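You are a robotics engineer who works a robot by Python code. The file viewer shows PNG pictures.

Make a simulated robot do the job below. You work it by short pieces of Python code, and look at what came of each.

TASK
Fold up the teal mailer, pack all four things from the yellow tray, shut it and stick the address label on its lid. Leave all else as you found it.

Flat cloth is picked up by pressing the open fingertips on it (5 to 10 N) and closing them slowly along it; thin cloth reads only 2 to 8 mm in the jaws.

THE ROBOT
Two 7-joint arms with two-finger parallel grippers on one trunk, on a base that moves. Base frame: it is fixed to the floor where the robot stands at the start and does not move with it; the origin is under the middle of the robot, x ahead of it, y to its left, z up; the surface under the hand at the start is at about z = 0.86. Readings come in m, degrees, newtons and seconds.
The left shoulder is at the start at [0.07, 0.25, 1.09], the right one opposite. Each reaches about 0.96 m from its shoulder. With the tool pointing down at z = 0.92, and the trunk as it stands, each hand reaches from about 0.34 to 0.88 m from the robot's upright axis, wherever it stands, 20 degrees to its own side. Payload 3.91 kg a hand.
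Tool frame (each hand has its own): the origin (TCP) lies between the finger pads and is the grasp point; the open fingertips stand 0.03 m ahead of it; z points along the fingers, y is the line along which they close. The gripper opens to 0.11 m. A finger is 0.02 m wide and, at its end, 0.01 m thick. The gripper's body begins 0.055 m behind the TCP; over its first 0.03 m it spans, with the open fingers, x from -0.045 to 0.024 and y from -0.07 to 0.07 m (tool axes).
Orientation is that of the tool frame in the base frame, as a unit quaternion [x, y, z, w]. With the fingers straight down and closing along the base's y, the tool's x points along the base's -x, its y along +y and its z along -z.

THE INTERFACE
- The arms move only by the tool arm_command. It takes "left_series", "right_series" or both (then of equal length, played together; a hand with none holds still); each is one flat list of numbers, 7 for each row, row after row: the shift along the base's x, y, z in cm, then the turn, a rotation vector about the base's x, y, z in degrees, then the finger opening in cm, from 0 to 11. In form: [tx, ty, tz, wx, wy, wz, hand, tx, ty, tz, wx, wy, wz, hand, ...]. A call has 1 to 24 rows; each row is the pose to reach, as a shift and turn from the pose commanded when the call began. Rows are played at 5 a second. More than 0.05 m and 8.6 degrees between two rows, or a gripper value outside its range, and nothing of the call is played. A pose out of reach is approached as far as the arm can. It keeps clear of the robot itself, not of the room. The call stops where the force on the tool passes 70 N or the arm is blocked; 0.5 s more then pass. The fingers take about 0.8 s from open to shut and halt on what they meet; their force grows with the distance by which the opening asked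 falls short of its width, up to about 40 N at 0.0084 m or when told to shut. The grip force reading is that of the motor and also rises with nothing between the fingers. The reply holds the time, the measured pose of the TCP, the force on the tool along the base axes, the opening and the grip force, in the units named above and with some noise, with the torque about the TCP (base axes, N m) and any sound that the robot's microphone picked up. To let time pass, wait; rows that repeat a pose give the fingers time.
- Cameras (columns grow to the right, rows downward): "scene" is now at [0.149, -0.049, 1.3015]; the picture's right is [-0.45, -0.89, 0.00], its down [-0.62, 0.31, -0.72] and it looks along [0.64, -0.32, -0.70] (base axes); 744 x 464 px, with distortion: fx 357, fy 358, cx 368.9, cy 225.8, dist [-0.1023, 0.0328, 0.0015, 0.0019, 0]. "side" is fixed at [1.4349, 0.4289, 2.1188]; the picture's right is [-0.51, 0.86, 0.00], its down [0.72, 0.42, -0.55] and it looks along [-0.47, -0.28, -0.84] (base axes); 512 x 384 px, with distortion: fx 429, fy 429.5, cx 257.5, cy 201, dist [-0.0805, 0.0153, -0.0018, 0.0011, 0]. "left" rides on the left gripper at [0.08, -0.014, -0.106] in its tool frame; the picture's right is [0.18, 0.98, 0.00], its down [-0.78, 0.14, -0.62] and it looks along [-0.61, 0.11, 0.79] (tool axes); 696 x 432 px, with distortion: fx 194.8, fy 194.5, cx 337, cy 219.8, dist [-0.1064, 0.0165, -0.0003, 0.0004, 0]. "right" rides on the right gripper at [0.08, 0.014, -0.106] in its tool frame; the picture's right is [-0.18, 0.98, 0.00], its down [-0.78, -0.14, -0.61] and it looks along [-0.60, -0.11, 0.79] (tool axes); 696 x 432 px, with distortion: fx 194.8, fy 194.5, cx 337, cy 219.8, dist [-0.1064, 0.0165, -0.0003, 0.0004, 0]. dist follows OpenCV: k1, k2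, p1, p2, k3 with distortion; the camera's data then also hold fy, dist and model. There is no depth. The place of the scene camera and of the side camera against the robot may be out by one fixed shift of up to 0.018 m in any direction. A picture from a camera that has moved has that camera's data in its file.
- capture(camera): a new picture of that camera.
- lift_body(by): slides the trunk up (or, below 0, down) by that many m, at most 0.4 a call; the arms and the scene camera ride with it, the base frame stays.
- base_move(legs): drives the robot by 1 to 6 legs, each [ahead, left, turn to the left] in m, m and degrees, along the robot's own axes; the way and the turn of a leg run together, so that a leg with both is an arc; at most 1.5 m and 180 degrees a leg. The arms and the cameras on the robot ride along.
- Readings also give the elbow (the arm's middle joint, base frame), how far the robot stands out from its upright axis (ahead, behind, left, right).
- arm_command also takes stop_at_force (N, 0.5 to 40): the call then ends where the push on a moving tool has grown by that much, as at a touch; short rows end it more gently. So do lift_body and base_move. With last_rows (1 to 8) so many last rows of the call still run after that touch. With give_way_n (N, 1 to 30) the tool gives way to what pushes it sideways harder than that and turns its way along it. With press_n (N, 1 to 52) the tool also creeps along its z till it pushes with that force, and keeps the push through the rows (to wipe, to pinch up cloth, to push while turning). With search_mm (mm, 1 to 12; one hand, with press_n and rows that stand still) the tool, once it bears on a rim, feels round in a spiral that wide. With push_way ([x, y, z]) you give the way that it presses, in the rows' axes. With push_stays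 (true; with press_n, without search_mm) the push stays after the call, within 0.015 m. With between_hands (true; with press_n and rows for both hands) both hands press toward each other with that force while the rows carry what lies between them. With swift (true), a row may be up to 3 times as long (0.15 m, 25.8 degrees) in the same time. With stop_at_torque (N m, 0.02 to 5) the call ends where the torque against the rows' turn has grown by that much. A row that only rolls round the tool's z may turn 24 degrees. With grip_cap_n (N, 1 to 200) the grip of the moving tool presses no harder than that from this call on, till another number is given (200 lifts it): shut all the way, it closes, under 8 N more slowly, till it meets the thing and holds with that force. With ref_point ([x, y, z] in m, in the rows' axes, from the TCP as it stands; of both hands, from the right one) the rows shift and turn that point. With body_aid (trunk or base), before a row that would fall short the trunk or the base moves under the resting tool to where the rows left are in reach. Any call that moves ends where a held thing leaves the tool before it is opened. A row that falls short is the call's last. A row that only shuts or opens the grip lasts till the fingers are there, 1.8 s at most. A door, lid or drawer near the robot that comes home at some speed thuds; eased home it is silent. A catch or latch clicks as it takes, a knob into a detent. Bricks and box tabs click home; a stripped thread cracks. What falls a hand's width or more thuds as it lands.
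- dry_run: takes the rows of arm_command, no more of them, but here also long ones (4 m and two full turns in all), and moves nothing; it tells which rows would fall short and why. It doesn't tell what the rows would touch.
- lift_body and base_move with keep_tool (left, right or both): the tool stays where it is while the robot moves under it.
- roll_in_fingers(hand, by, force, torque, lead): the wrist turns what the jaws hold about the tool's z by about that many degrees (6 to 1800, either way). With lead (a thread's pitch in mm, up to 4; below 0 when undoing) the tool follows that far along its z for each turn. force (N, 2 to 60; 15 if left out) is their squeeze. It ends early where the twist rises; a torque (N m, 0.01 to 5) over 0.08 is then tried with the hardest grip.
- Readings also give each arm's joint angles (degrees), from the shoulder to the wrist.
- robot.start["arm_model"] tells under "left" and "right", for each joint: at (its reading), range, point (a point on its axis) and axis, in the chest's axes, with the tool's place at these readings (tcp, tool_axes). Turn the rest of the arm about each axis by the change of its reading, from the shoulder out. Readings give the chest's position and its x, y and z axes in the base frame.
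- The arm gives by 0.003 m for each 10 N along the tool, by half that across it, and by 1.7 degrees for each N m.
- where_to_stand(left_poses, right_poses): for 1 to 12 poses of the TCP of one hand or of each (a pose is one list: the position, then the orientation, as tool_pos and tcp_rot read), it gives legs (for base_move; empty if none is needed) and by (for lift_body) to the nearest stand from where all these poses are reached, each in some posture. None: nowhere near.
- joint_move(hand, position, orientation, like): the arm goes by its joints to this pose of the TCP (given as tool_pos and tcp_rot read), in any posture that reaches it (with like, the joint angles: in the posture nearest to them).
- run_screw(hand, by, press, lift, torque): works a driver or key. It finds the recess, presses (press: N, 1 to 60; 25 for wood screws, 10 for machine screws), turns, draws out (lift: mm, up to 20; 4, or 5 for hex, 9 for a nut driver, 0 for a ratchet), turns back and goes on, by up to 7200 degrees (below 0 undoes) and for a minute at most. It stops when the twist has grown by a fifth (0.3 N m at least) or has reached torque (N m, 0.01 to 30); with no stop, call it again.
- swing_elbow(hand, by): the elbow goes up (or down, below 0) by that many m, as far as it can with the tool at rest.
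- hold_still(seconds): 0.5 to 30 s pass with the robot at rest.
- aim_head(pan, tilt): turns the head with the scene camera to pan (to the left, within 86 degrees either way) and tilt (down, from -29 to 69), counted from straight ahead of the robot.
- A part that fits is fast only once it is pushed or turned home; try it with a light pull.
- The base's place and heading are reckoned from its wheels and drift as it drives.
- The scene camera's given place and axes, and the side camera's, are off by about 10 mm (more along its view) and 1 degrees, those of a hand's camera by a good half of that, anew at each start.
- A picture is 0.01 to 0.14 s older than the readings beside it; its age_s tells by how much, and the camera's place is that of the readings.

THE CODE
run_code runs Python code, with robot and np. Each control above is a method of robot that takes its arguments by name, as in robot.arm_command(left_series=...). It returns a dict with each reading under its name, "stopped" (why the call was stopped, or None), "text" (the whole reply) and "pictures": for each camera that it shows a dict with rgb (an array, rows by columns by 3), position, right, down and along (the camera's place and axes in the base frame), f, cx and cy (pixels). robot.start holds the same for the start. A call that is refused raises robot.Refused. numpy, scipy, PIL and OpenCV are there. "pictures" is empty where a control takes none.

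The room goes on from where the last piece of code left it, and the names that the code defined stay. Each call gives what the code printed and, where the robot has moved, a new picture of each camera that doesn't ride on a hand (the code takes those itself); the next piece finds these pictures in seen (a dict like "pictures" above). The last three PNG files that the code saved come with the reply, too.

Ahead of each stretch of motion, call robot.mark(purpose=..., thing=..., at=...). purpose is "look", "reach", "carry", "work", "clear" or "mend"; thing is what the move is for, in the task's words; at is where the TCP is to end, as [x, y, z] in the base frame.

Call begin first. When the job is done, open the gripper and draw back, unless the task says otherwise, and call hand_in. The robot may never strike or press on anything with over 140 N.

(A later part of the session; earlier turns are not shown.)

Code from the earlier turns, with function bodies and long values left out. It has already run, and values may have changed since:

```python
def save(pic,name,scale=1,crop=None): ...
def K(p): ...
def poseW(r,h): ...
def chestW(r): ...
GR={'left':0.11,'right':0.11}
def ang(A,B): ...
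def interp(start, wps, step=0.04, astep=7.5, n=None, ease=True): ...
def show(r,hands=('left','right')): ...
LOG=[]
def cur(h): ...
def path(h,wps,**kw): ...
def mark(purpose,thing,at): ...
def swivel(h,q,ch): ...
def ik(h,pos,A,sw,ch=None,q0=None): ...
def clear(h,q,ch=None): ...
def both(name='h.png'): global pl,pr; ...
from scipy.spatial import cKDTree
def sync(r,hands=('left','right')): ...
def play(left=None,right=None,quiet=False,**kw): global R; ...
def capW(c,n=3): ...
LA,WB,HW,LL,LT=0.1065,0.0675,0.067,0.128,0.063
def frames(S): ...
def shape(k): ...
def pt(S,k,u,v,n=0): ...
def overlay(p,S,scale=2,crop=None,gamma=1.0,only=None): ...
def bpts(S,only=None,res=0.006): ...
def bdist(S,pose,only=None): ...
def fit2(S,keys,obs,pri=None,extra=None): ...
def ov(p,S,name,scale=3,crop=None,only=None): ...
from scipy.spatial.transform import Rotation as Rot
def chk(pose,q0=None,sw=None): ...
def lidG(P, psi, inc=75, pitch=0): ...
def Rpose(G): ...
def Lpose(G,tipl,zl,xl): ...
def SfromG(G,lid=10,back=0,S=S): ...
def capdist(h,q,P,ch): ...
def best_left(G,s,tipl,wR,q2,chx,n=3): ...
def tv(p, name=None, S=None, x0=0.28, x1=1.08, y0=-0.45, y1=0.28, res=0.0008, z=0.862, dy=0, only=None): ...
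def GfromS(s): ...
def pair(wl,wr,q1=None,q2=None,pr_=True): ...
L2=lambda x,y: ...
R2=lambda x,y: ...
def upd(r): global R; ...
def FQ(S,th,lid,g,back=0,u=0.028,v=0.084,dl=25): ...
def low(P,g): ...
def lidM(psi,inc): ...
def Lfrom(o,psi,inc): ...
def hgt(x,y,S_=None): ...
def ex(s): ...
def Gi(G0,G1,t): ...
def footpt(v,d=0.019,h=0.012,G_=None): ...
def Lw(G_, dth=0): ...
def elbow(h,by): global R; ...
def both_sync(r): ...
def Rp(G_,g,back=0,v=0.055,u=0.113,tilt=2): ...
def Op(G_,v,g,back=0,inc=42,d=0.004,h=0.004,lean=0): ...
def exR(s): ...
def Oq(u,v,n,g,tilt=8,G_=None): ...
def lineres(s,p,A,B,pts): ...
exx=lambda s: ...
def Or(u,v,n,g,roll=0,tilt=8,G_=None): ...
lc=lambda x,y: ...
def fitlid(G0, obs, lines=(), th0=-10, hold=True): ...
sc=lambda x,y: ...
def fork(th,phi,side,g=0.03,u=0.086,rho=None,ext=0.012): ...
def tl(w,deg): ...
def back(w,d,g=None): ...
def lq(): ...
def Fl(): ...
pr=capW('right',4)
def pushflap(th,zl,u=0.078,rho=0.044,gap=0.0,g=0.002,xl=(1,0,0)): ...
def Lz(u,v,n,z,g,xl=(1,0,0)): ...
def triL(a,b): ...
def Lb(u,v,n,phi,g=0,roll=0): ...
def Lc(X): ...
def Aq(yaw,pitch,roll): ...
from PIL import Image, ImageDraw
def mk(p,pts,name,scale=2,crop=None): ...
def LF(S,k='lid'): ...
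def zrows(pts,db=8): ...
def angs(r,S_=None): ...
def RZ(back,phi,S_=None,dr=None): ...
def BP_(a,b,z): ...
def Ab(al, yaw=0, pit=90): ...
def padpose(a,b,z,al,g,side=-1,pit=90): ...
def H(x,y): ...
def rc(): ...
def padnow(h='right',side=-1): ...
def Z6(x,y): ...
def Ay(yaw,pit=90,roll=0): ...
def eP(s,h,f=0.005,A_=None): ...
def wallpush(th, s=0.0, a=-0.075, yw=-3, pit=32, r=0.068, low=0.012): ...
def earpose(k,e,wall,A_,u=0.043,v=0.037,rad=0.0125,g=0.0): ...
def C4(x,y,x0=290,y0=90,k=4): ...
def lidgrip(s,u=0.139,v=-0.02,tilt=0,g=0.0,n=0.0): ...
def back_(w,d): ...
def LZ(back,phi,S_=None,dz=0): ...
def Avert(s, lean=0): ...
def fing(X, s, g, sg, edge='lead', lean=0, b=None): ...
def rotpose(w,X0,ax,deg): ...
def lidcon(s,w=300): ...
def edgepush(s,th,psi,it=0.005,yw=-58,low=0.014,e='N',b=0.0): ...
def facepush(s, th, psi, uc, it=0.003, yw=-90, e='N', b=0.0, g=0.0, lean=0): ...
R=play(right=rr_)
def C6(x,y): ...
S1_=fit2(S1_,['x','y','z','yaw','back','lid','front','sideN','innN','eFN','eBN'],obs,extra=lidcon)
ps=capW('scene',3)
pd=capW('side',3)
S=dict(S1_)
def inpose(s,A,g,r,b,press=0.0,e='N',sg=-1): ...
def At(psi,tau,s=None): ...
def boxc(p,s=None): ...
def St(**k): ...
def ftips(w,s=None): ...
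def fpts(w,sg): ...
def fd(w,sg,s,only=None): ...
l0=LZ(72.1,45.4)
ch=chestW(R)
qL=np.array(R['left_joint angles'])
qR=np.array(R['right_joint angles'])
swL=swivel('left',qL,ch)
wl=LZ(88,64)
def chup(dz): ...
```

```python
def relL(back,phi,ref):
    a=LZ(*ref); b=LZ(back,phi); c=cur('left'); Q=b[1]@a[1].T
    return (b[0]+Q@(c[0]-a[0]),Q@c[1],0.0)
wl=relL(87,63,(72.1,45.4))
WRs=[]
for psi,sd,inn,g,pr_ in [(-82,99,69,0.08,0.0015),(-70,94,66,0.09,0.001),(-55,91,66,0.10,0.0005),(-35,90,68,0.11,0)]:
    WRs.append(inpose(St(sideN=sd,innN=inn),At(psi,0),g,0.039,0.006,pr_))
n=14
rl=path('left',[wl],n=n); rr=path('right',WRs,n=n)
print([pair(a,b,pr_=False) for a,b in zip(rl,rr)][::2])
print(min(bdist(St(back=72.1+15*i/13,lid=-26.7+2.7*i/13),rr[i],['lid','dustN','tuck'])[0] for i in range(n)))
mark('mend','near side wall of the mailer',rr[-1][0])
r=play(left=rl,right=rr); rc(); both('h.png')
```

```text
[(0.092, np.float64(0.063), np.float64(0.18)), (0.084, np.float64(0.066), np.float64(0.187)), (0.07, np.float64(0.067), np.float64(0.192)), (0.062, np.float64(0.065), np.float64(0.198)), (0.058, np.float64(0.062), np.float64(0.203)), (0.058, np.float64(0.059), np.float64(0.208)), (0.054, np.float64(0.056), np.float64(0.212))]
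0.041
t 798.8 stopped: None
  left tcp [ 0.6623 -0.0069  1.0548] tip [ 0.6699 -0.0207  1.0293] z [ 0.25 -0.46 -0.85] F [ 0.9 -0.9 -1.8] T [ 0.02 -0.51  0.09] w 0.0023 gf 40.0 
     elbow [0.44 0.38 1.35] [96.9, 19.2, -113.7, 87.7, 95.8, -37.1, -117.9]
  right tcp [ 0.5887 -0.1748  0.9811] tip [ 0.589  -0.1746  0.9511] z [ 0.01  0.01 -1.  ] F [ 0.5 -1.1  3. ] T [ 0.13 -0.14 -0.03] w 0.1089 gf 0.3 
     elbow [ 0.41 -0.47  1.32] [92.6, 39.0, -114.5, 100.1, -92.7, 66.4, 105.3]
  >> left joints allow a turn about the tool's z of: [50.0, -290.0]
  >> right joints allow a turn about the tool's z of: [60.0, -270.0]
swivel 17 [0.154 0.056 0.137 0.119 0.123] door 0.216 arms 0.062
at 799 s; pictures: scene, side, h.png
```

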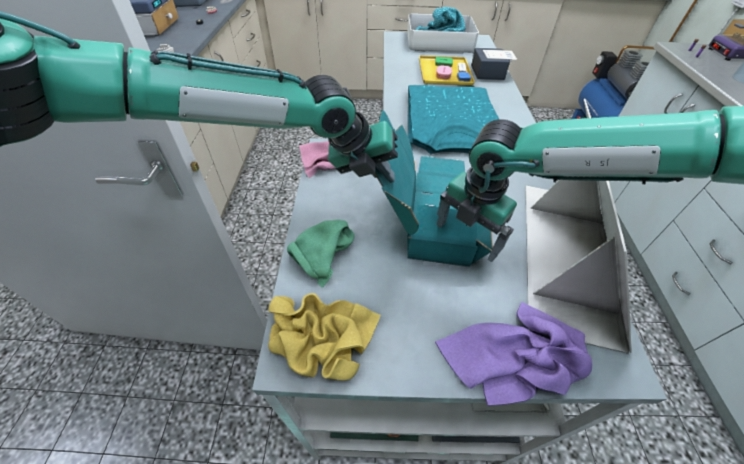

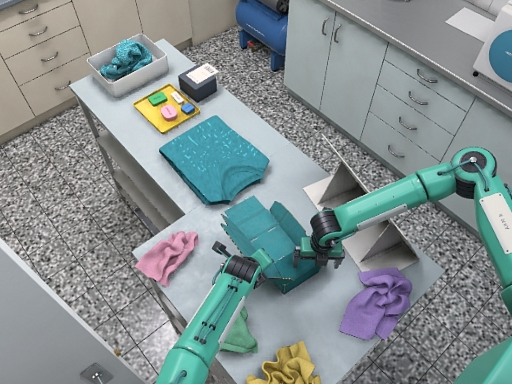

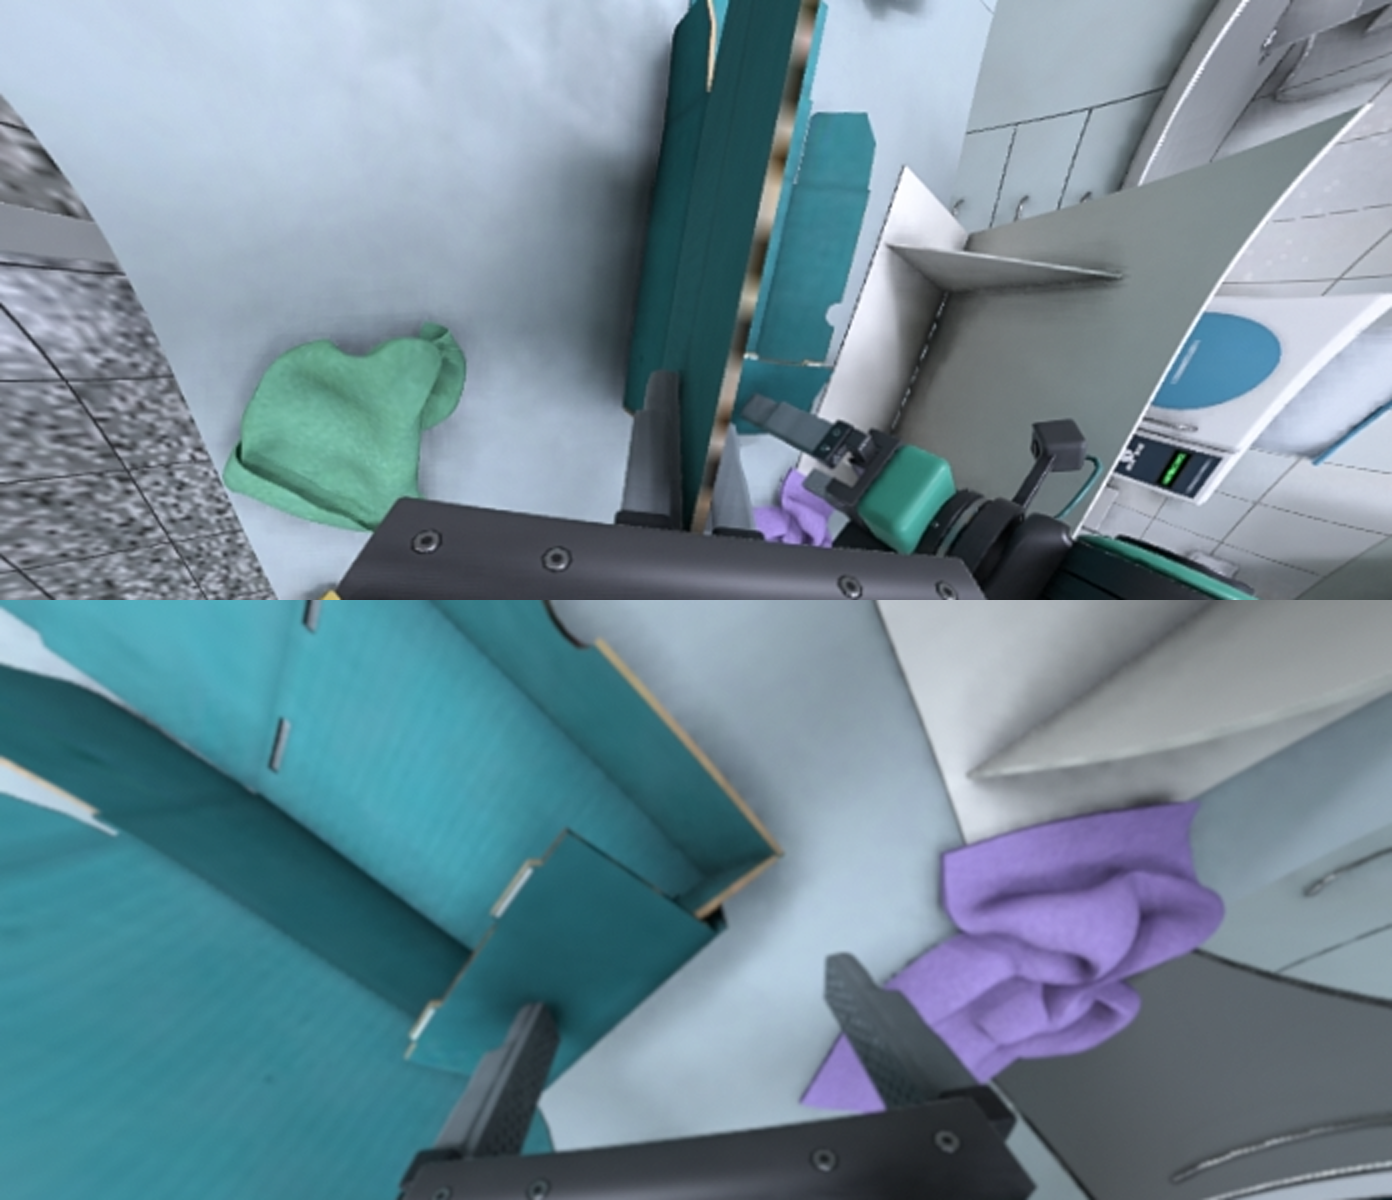

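```python
ps=capW('scene',3)
s=St(sideN=90,innN=68,back=87,lid=-24,front=68,eFN=100,eBN=92)
print(shape('innN'),shape('sideN'),shape('eFN'),shape('front'),shape('dustN'),shape('topN'))
a=overlay(pr,s,scale=3,crop=(100,0,450,280)); Image.fromarray(a).save('a.png')
Image.fromarray(np.hstack([overlay(ps,s,scale=6,crop=(380,170,520,280)),overlay(ps,None,scale=6,crop=(380,170,520,280))])).save('b.png')
```

```text
[(0, -0.063), (0.066, -0.06), (0.066, 0.06), (0, 0.063)] [(0, -0.067), (0.069, -0.067), (0.069, 0.067), (0, 0.067)] [(0, 0.003), (0.063, 0.003), (0.063, 0.047), (0.04, 0.06), (0, 0.064)] [(0, -0.1045), (0.067, -0.1045), (0.067, 0.1045), (0, 0.1045)] [(0, 0.002), (0.02, 0.01), (0.04, 0.03), (0.052, 0.055), (0.057, 0.07), (0.057, 0.103), (0, 0.12)] [(0, -0.063), (0.006, -0.063), (0.006, 0.063), (0, 0.063)]
at 799 s; pictures: a.png, b.png
```

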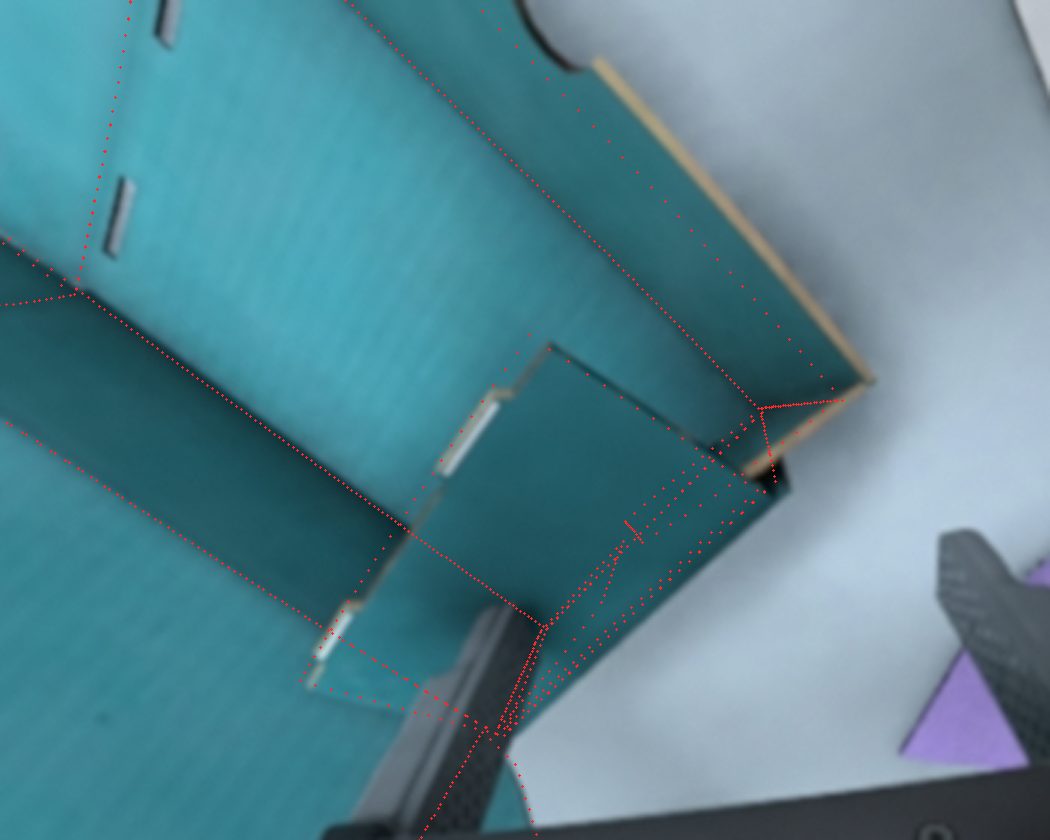

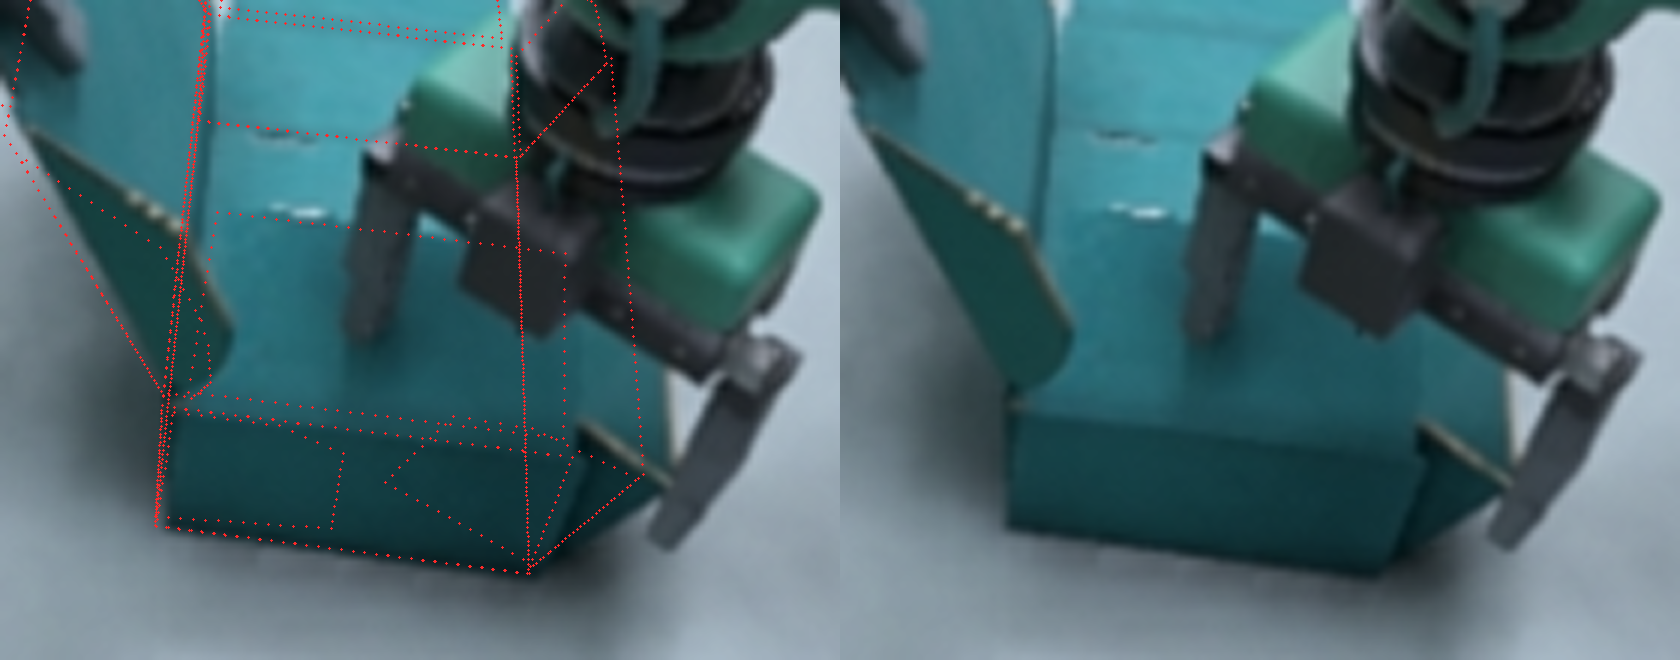

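```python
c3=lambda x,y:C4(x,y,100,0,3); c6=lambda x,y:C4(x,y,380,170,6)
obs=[(pr,'front',(0.067,-0.1045,0),c3(872,381),1),(pr,'innN',(0.066,-0.06,0),c3(551,343),1),(pr,'innN',(0.066,0.06,0),c3(307,687),1),(pr,'sideN',(0.069,-0.067,0),c3(788,486),1),
(pr,'base',(LA,WB,0),c3(82,292),1),(pr,'eFN',(0.033,0.061,0),c3(745,477),0.5),
(ps,'front',(0.067,-0.1045,0),c6(670,487),0.7),(ps,'sideN',(0,0.067,0),c6(166,526),0.7),(ps,'sideN',(0,-0.067,0),c6(536,575),0.7),(ps,'sideN',(0.069,-0.067,0),c6(583,453),0.7)]
S=fit2(s,['x','y','yaw','front','sideN','innN','eFN','back','lid'],obs,extra=lidcon)
S['dustN']=58
print(ftips(cur('right')),pt(S,'front',0.067,-0.1045),boxc(pt(S,'front',0.067,-0.1045)))
ov(pr,S,'a.png',3,(100,0,450,280))
```

```text
{'x': 0.7046, 'y': -0.1486, 'yaw': -6.7277, 'front': 63.1281, 'sideN': 89.4293, 'innN': 66.8797, 'eFN': 100.1765, 'back': 87.0424, 'lid': -24.1399}
res [-1.6  1.  -0.8  0.1  1.1  0.2  0.  -0.7  0.4 -1.1  3.1 -2.2 -0.8 -0.1
 -0.6  0.6 -0.4  0.4 -0.5  1.3 -0.2  0.  -0.1  0.  -0.2  0. ]
[array([-0.0791,  0.0057,  0.0898]), array([-0.1422, -0.0844,  0.0898])] [ 0.5893 -0.2335  0.9206] [-0.1045 -0.0978  0.0598]
at 799 s; pictures: a.png
```

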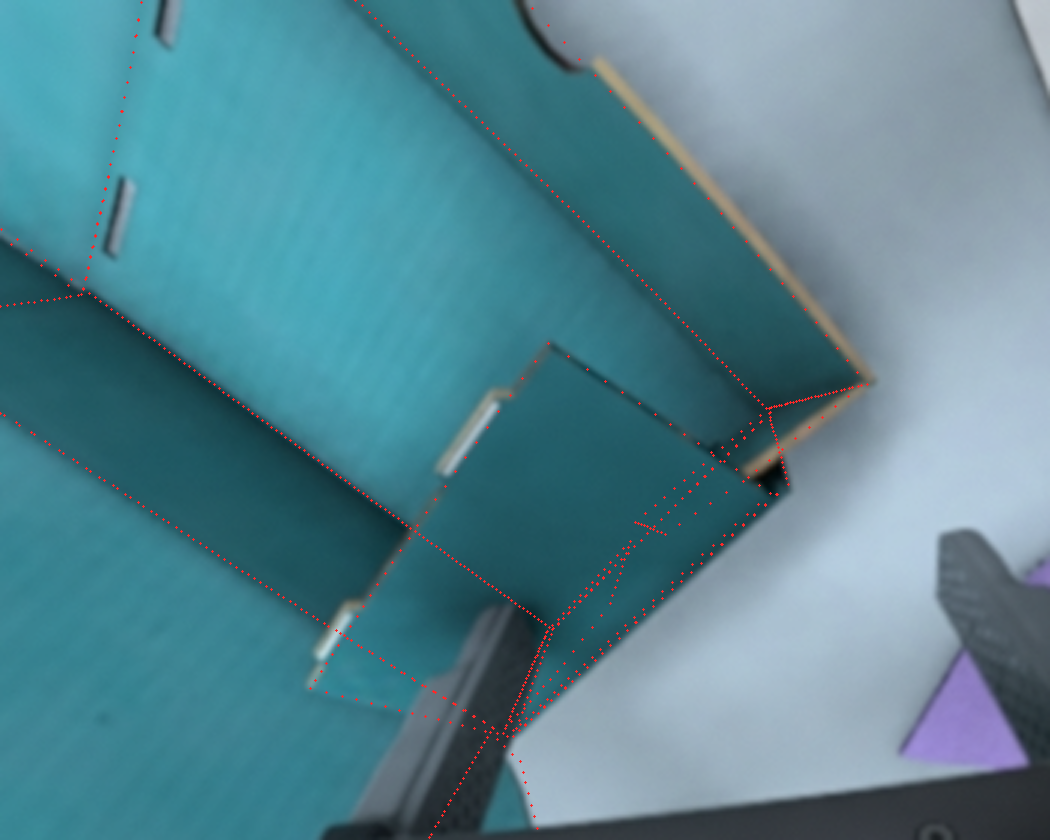

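```python
mark('mend','front wall of the mailer',cur('right')[0])
r=robot.lift_body(by=0.14,keep_tool='both'); R=r; LOG.append(r); show(r); rc()
print(poseW(R,'right')[0]-cur('right')[0],poseW(R,'left')[0]-cur('left')[0], chestW(R)[0])
ch=chestW(R); qL=np.array(R['left_joint angles']); qR=np.array(R['right_joint angles']); swL=swivel('left',qL,ch); swR=swivel('right',qR,ch)
for psi,tau,inn,g,b in [(-15,4,69,0.11,0.004),(0,10,72,0.11,-0.002),(0,18,77,0.11,-0.004),(0,18,90,0.075,-0.004),(0,16,125,0.074,-0.004)]:
    s=St(sideN=90,innN=inn); w=inpose(s,At(psi,tau),g,0.040,b)
    print(psi,tau,ftips(w),'outer finger dist',fd(w,1,s)); pair(cur('left'),w)
```

```text
t 801.5 stopped: None
  left tcp [ 0.6635 -0.0065  1.0572] tip [ 0.6711 -0.0204  1.0317] z [ 0.25 -0.46 -0.85] F [ 1.  -0.5  0.3] T [-0.05 -0.84  0.12] w 0.0023 gf 39.6 
     elbow [0.45 0.35 1.41] [86.1, 14.9, -119.7, 79.2, 90.3, -27.2, -118.6]
  right tcp [ 0.5899 -0.1753  0.9805] tip [ 0.5903 -0.175   0.9505] z [ 0.01  0.01 -1.  ] F [0.2 0.1 3.1] T [ 0.15 -0.26 -0.03] w 0.1089 gf 0.9 
     elbow [ 0.43 -0.44  1.38] [81.1, 33.2, -119.6, 89.3, -99.3, 55.0, 105.2]
swivel 22 [0.204 0.086 0.137 0.119 0.124] door 0.221 arms 0.064
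[-0.0001 -0.0006 -0.0002] [ 0.0011 -0.0006  0.0025] [0.0064 0.0018 1.4462]
-15 4 [array([-0.0775,  0.0006,  0.0894]), array([-0.106 , -0.1054,  0.0819])] outer finger dist 0.0235
[  86.   15. -120.   79.   91.  -27. -120.] 0.0 [  80.   35. -118.   85.  -94.   52.   77.] 0.0 arm 0.079 g 0.077 door 0.221 board 0.068
0 10 [array([-0.0754, -0.0026,  0.0874]), array([-0.0754, -0.1109,  0.0683])] outer finger dist 0.0157
[  86.   15. -120.   79.   91.  -27. -120.] 0.0 [  78.   37. -117.   81.  -88.   47.   53.] 0.0 arm 0.098 g 0.107 door 0.221 board 0.047
0 18 [array([-0.0741, -0.0041,  0.084 ]), array([-0.0741, -0.1087,  0.05  ])] outer finger dist 0.0134
[  86.   15. -120.   79.   91.  -27. -120.] 0.0 [  75.   39. -116.   79.  -80.   40.   43.] 0.0 arm 0.117 g 0.118 door 0.221 board 0.017
0 18 [array([-0.0623, -0.0041,  0.0745]), array([-0.0623, -0.0754,  0.0514])] outer finger dist 0.0064
[  86.   15. -120.   79.   91.  -27. -120.] 0.0 [  75.   36. -116.   76.  -78.   41.   42.] 0.0 arm 0.106 g 0.108 door 0.221 board 0.026
0 16 [array([-0.0576, -0.0042,  0.0499]), array([-0.0576, -0.0754,  0.0295])] outer finger dist 0.0004
[  86.   15. -120.   79.   91.  -27. -120.] 0.0 [  73.   33. -115.   72.  -80.   41.   42.] 0.0 arm 0.115 g 0.109 door 0.221 board 0.019
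at 801 s; pictures: scene, side
```

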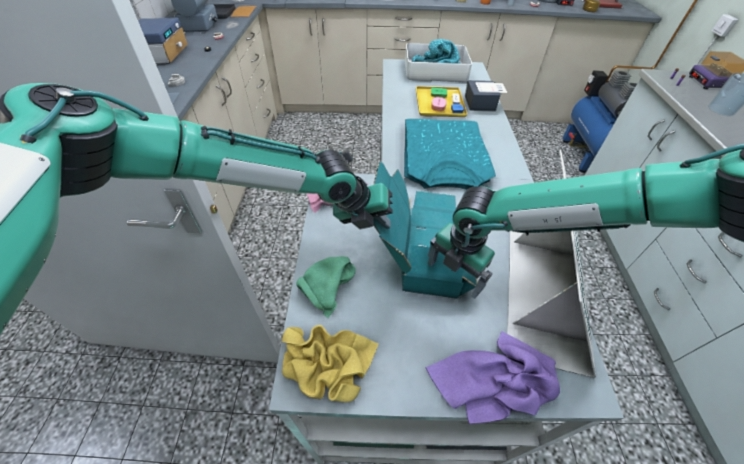

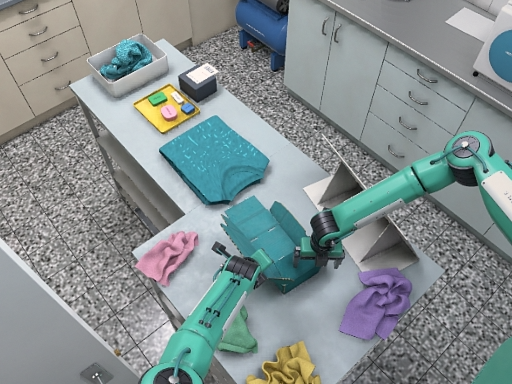

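```python
wl=cur('left'); sync(R,('left',)); pR=poseW(R,'right'); 
elbow('right',0.05); rc(); print(poseW(R,'right')[0]-pR[0])
WRs=[inpose(St(sideN=90,innN=inn),At(psi,tau),0.11,0.040,b) for psi,tau,inn,b in [(-15,3,69,0.004),(-2,9,72,-0.002),(0,14,75,-0.004)]]
n=12; rr=path('right',WRs,n=n); rl=path('left',[wl],n=n)
print([fd(w,1,S) for w in rr])
mark('mend','front wall of the mailer',rr[-1][0])
r=play(left=rl,right=rr); rc(); both('h.png')
ov(pr,St(sideN=90,innN=75),'a.png',3,(150,0,500,280))
```

```text
elbow [ 0.448 -0.401  1.436] None
swivel 37 [0.244 0.107 0.137 0.119 0.123] door 0.221 arms 0.065
[-0.      0.0001  0.0003]
[0.0399, 0.0346, 0.0302, 0.0273, 0.0263, 0.0256, 0.0227, 0.0201, 0.0181, 0.0168, 0.0135, 0.0132]
t 805.3 stopped: None
  left tcp [ 0.6626 -0.0065  1.0536] tip [ 0.6702 -0.0206  1.0282] z [ 0.25 -0.47 -0.85] F [0.5 0.6 1.2] T [-0.13 -1.02  0.45] w 0.0023 gf 39.7 
     elbow [0.44 0.36 1.41] [85.5, 15.0, -119.8, 78.9, 90.1, -26.5, -118.9]
  right tcp [ 0.6219 -0.2037  0.9626] tip [ 0.623  -0.1961  0.9336] z [ 0.04  0.25 -0.97] F [-0.7  2.1  4.3] T [ 0.28 -0.09  0.08] w 0.1094 gf 0.9 
     elbow [ 0.4  -0.46  1.37] [77.5, 38.0, -117.7, 81.4, -84.7, 41.6, 49.0]
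  >> left joints allow a turn about the tool's z of: [50.0, -330.0]
  >> right joints allow a turn about the tool's z of: [130.0, -220.0]
swivel 23 [0.206 0.034 0.071 0.086 0.131] door 0.22 arms 0.109
at 805 s; pictures: scene, side, h.png, a.png
```

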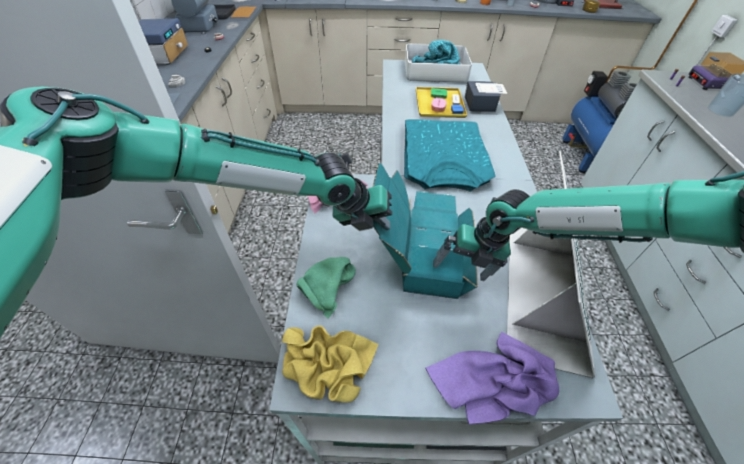

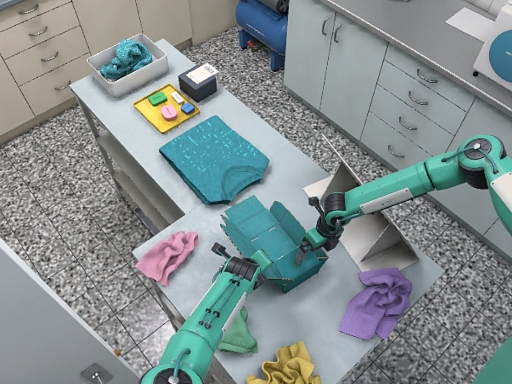

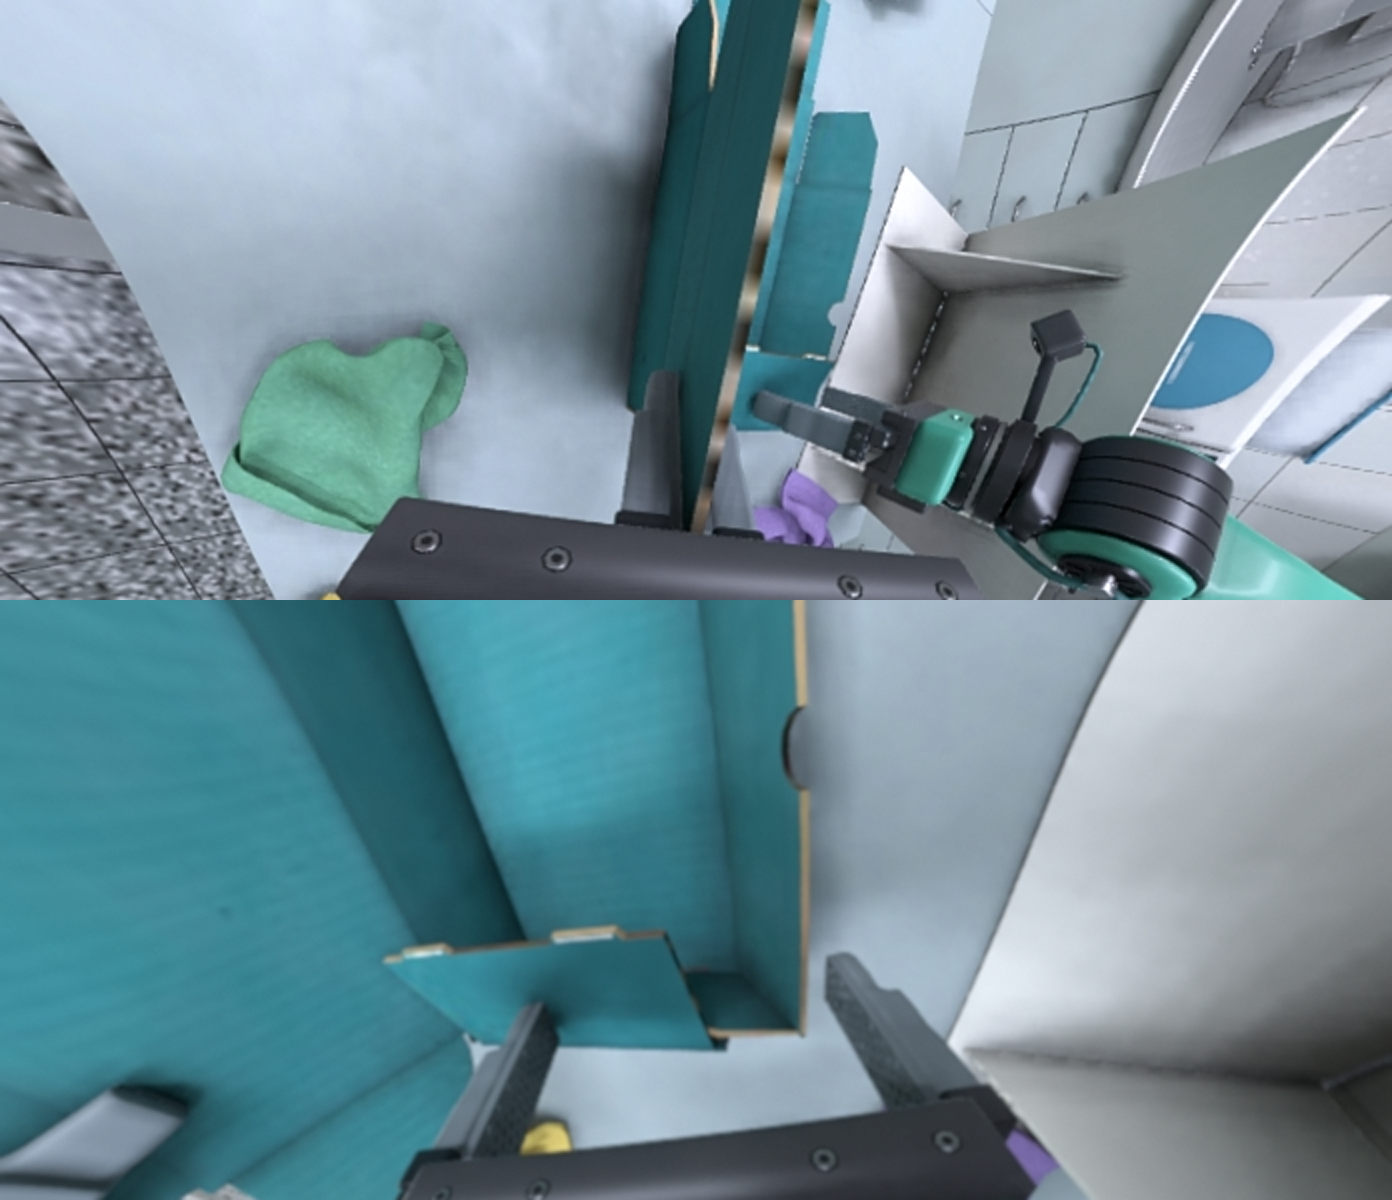

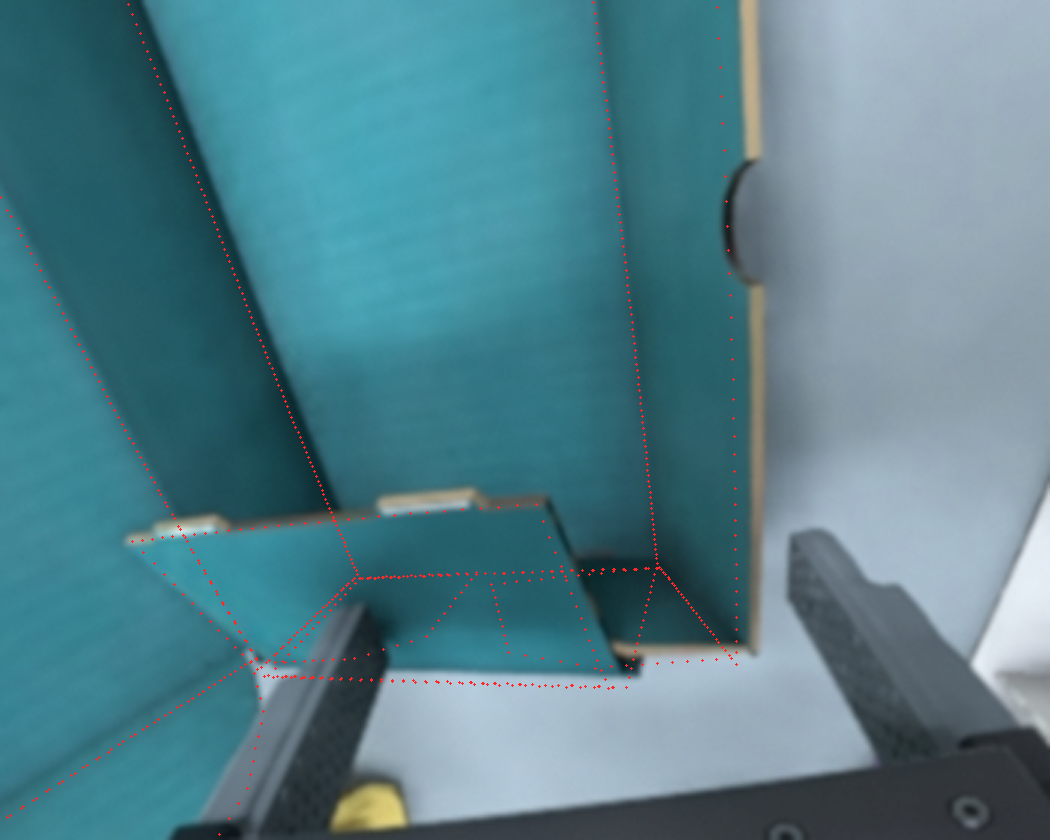

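```python
WRs=[inpose(St(sideN=sd,innN=inn),At(0,tau),g,0.040,b) for sd,tau,inn,g,b in [(90,17,79,0.11,-0.005),(89.5,17,83,0.095,-0.003),(89,16,92,0.073,-0.0005)]]
rr=path('right',WRs[:1],n=3)+interp(WRs[0],WRs[1:2],n=3)+interp(WRs[1],WRs[2:],n=4)+[WRs[-1]]*2
print([ftips(w)[1] for w in rr[2::2]])
mark('work','front wall of the mailer',rr[-1][0])
r=play(right=rr,stop_at_force=12); show(R,('left',)); rc(); both('h.png')
ov(pr,St(sideN=89,innN=92,front=89,eFN=90),'a.png',3,(150,0,500,280))
```

```text
[array([-0.0736, -0.1103,  0.0504]), array([-0.0735, -0.0994,  0.0517]), array([-0.0713, -0.0901,  0.0526]), array([-0.0627, -0.0746,  0.0536]), array([-0.0606, -0.0708,  0.0538])]
t 807.3 stopped: stopped in row 8 (right hand): the force on the tool changed by as much as was asked; the commanded pose now lies on the row's line, as far along as the tool got
  right tcp [ 0.6234 -0.198   0.9562] tip [ 0.6247 -0.1889  0.9276] z [ 0.04  0.3  -0.95] F [-0.3  1.2  4. ] T [ 0.21 -0.07  0.06] w 0.0845 gf 1.2 
     elbow [ 0.4  -0.47  1.36] [75.4, 38.4, -115.7, 80.3, -82.4, 39.8, 45.7]
  >> right joints allow a turn about the tool's z of: [140.0, -210.0]
  >> stopped in row 8 (right hand): the force on the tool changed by as much as was asked; the commanded pose now lies on the row's line, as far along as the tool got
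t 807.3 stopped: stopped in row 8 (right hand): the force on the tool changed by as much as was asked; the commanded pose now lies on the row's line, as far along as the tool got
  left tcp [ 0.6632 -0.0056  1.0541] tip [ 0.6703 -0.0196  1.0285] z [ 0.24 -0.47 -0.85] F [ 0.8 -0.7 -1.5] T [-0.08 -0.77  0.13] w 0.0023 gf 40.1 
     elbow [0.45 0.36 1.4 ] [85.1, 15.1, -118.8, 78.3, 92.3, -28.0, -121.9]
  >> right joints allow a turn about the tool's z of: [140.0, -210.0]
  >> stopped in row 8 (right hand): the force on the tool changed by as much as was asked; the commanded pose now lies on the row's line, as far along as the tool got
swivel 22 [0.198 0.024 0.065 0.092 0.133] door 0.219 arms 0.112
at 807 s; pictures: scene, side, h.png, a.png
```

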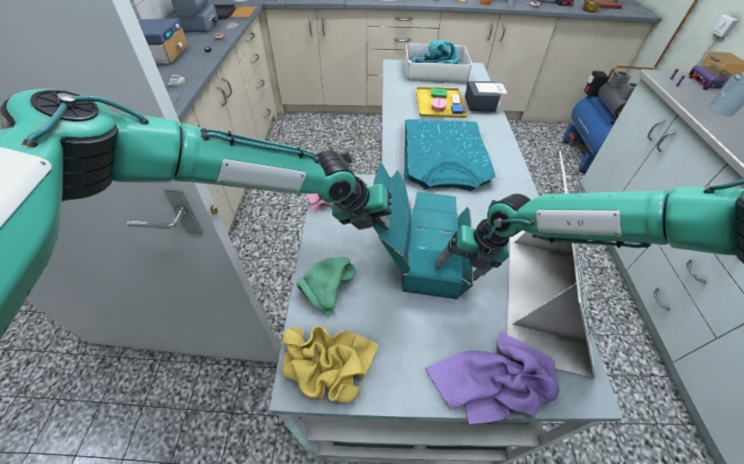

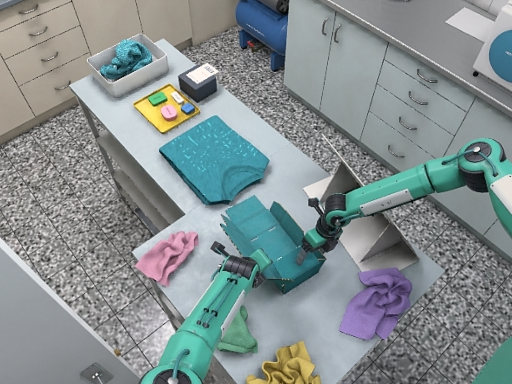

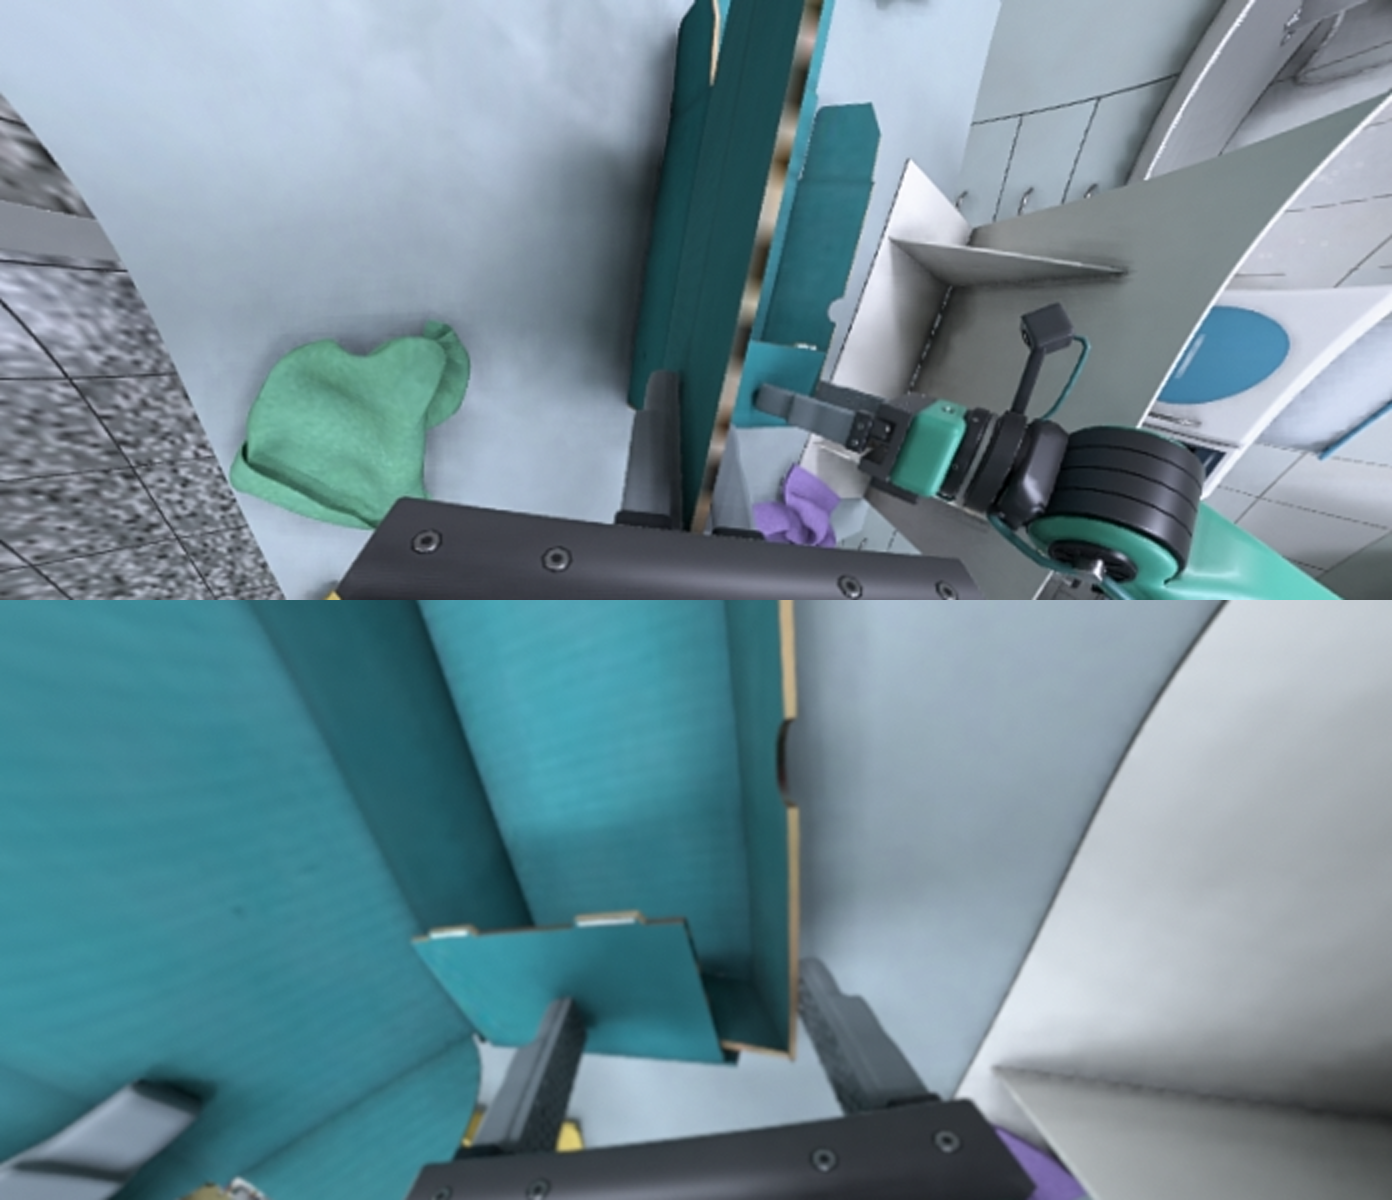

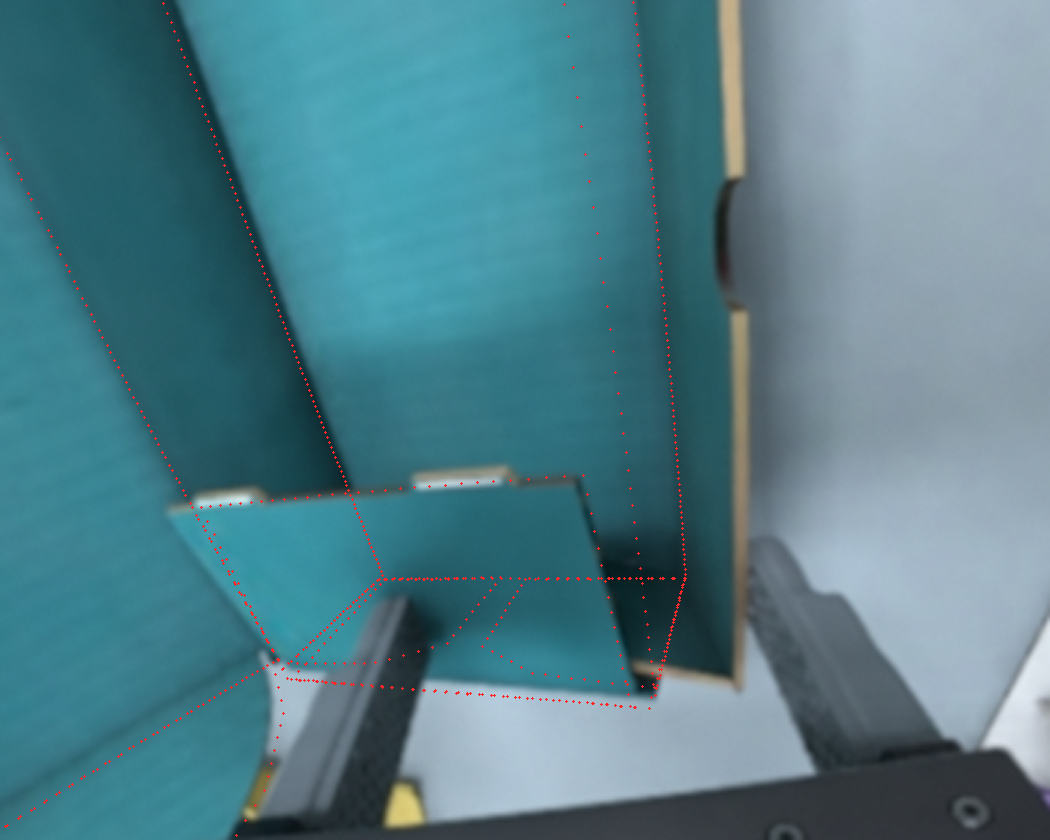

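```python
print(ftips(cur('right')),GR['right']); GR['right']=0.0845
WRs=[inpose(St(sideN=sd,innN=inn),At(0,tau),g,0.040,b) for sd,tau,inn,g,b in [(87.5,17,88,0.079,-0.002),(87,16,92,0.0725,-0.001)]]
rr=path('right',WRs[:1],n=3)+interp(WRs[0],WRs[1:2],n=3)+[WRs[-1]]*2
r=play(right=rr,stop_at_force=15); show(R,('left',)); rc(); both('h.png'); print(ftips(poseW(R,'right')+(R['right_width'],)))
ov(pr,St(sideN=89,innN=92,front=89,eFN=90),'a.png',3,(150,0,500,280))
```

```text
[array([-0.0745, -0.015 ,  0.0764]), array([-0.0744, -0.0845,  0.054 ])] 0.073
t 809.3 stopped: None
  right tcp [ 0.6296 -0.1863  0.9553] tip [ 0.6303 -0.1784  0.9264] z [ 0.03  0.26 -0.96] F [-2.2 -1.8  1.6] T [0.06 0.02 0.01] w 0.0729 gf 0.6 
     elbow [ 0.41 -0.45  1.36] [76.0, 35.4, -116.3, 78.4, -83.1, 42.1, 48.1]
  >> right joints allow a turn about the tool's z of: [140.0, -220.0]
t 809.3 stopped: None
  left tcp [ 0.6633 -0.0048  1.055 ] tip [ 0.6705 -0.0186  1.0294] z [ 0.24 -0.46 -0.85] F [0.4 1.  1.6] T [ 0.07 -0.68  0.13] w 0.0023 gf 39.9 
     elbow [0.45 0.36 1.41] [85.4, 15.1, -119.0, 78.5, 92.0, -28.1, -121.2]
  >> right joints allow a turn about the tool's z of: [140.0, -220.0]
swivel 22 [0.189 0.039 0.087 0.106 0.151] door 0.219 arms 0.098
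[array([-0.0701, -0.0031,  0.0751]), array([-0.0704, -0.0735,  0.0559])]
at 809 s; pictures: scene, side, h.png, a.png
```

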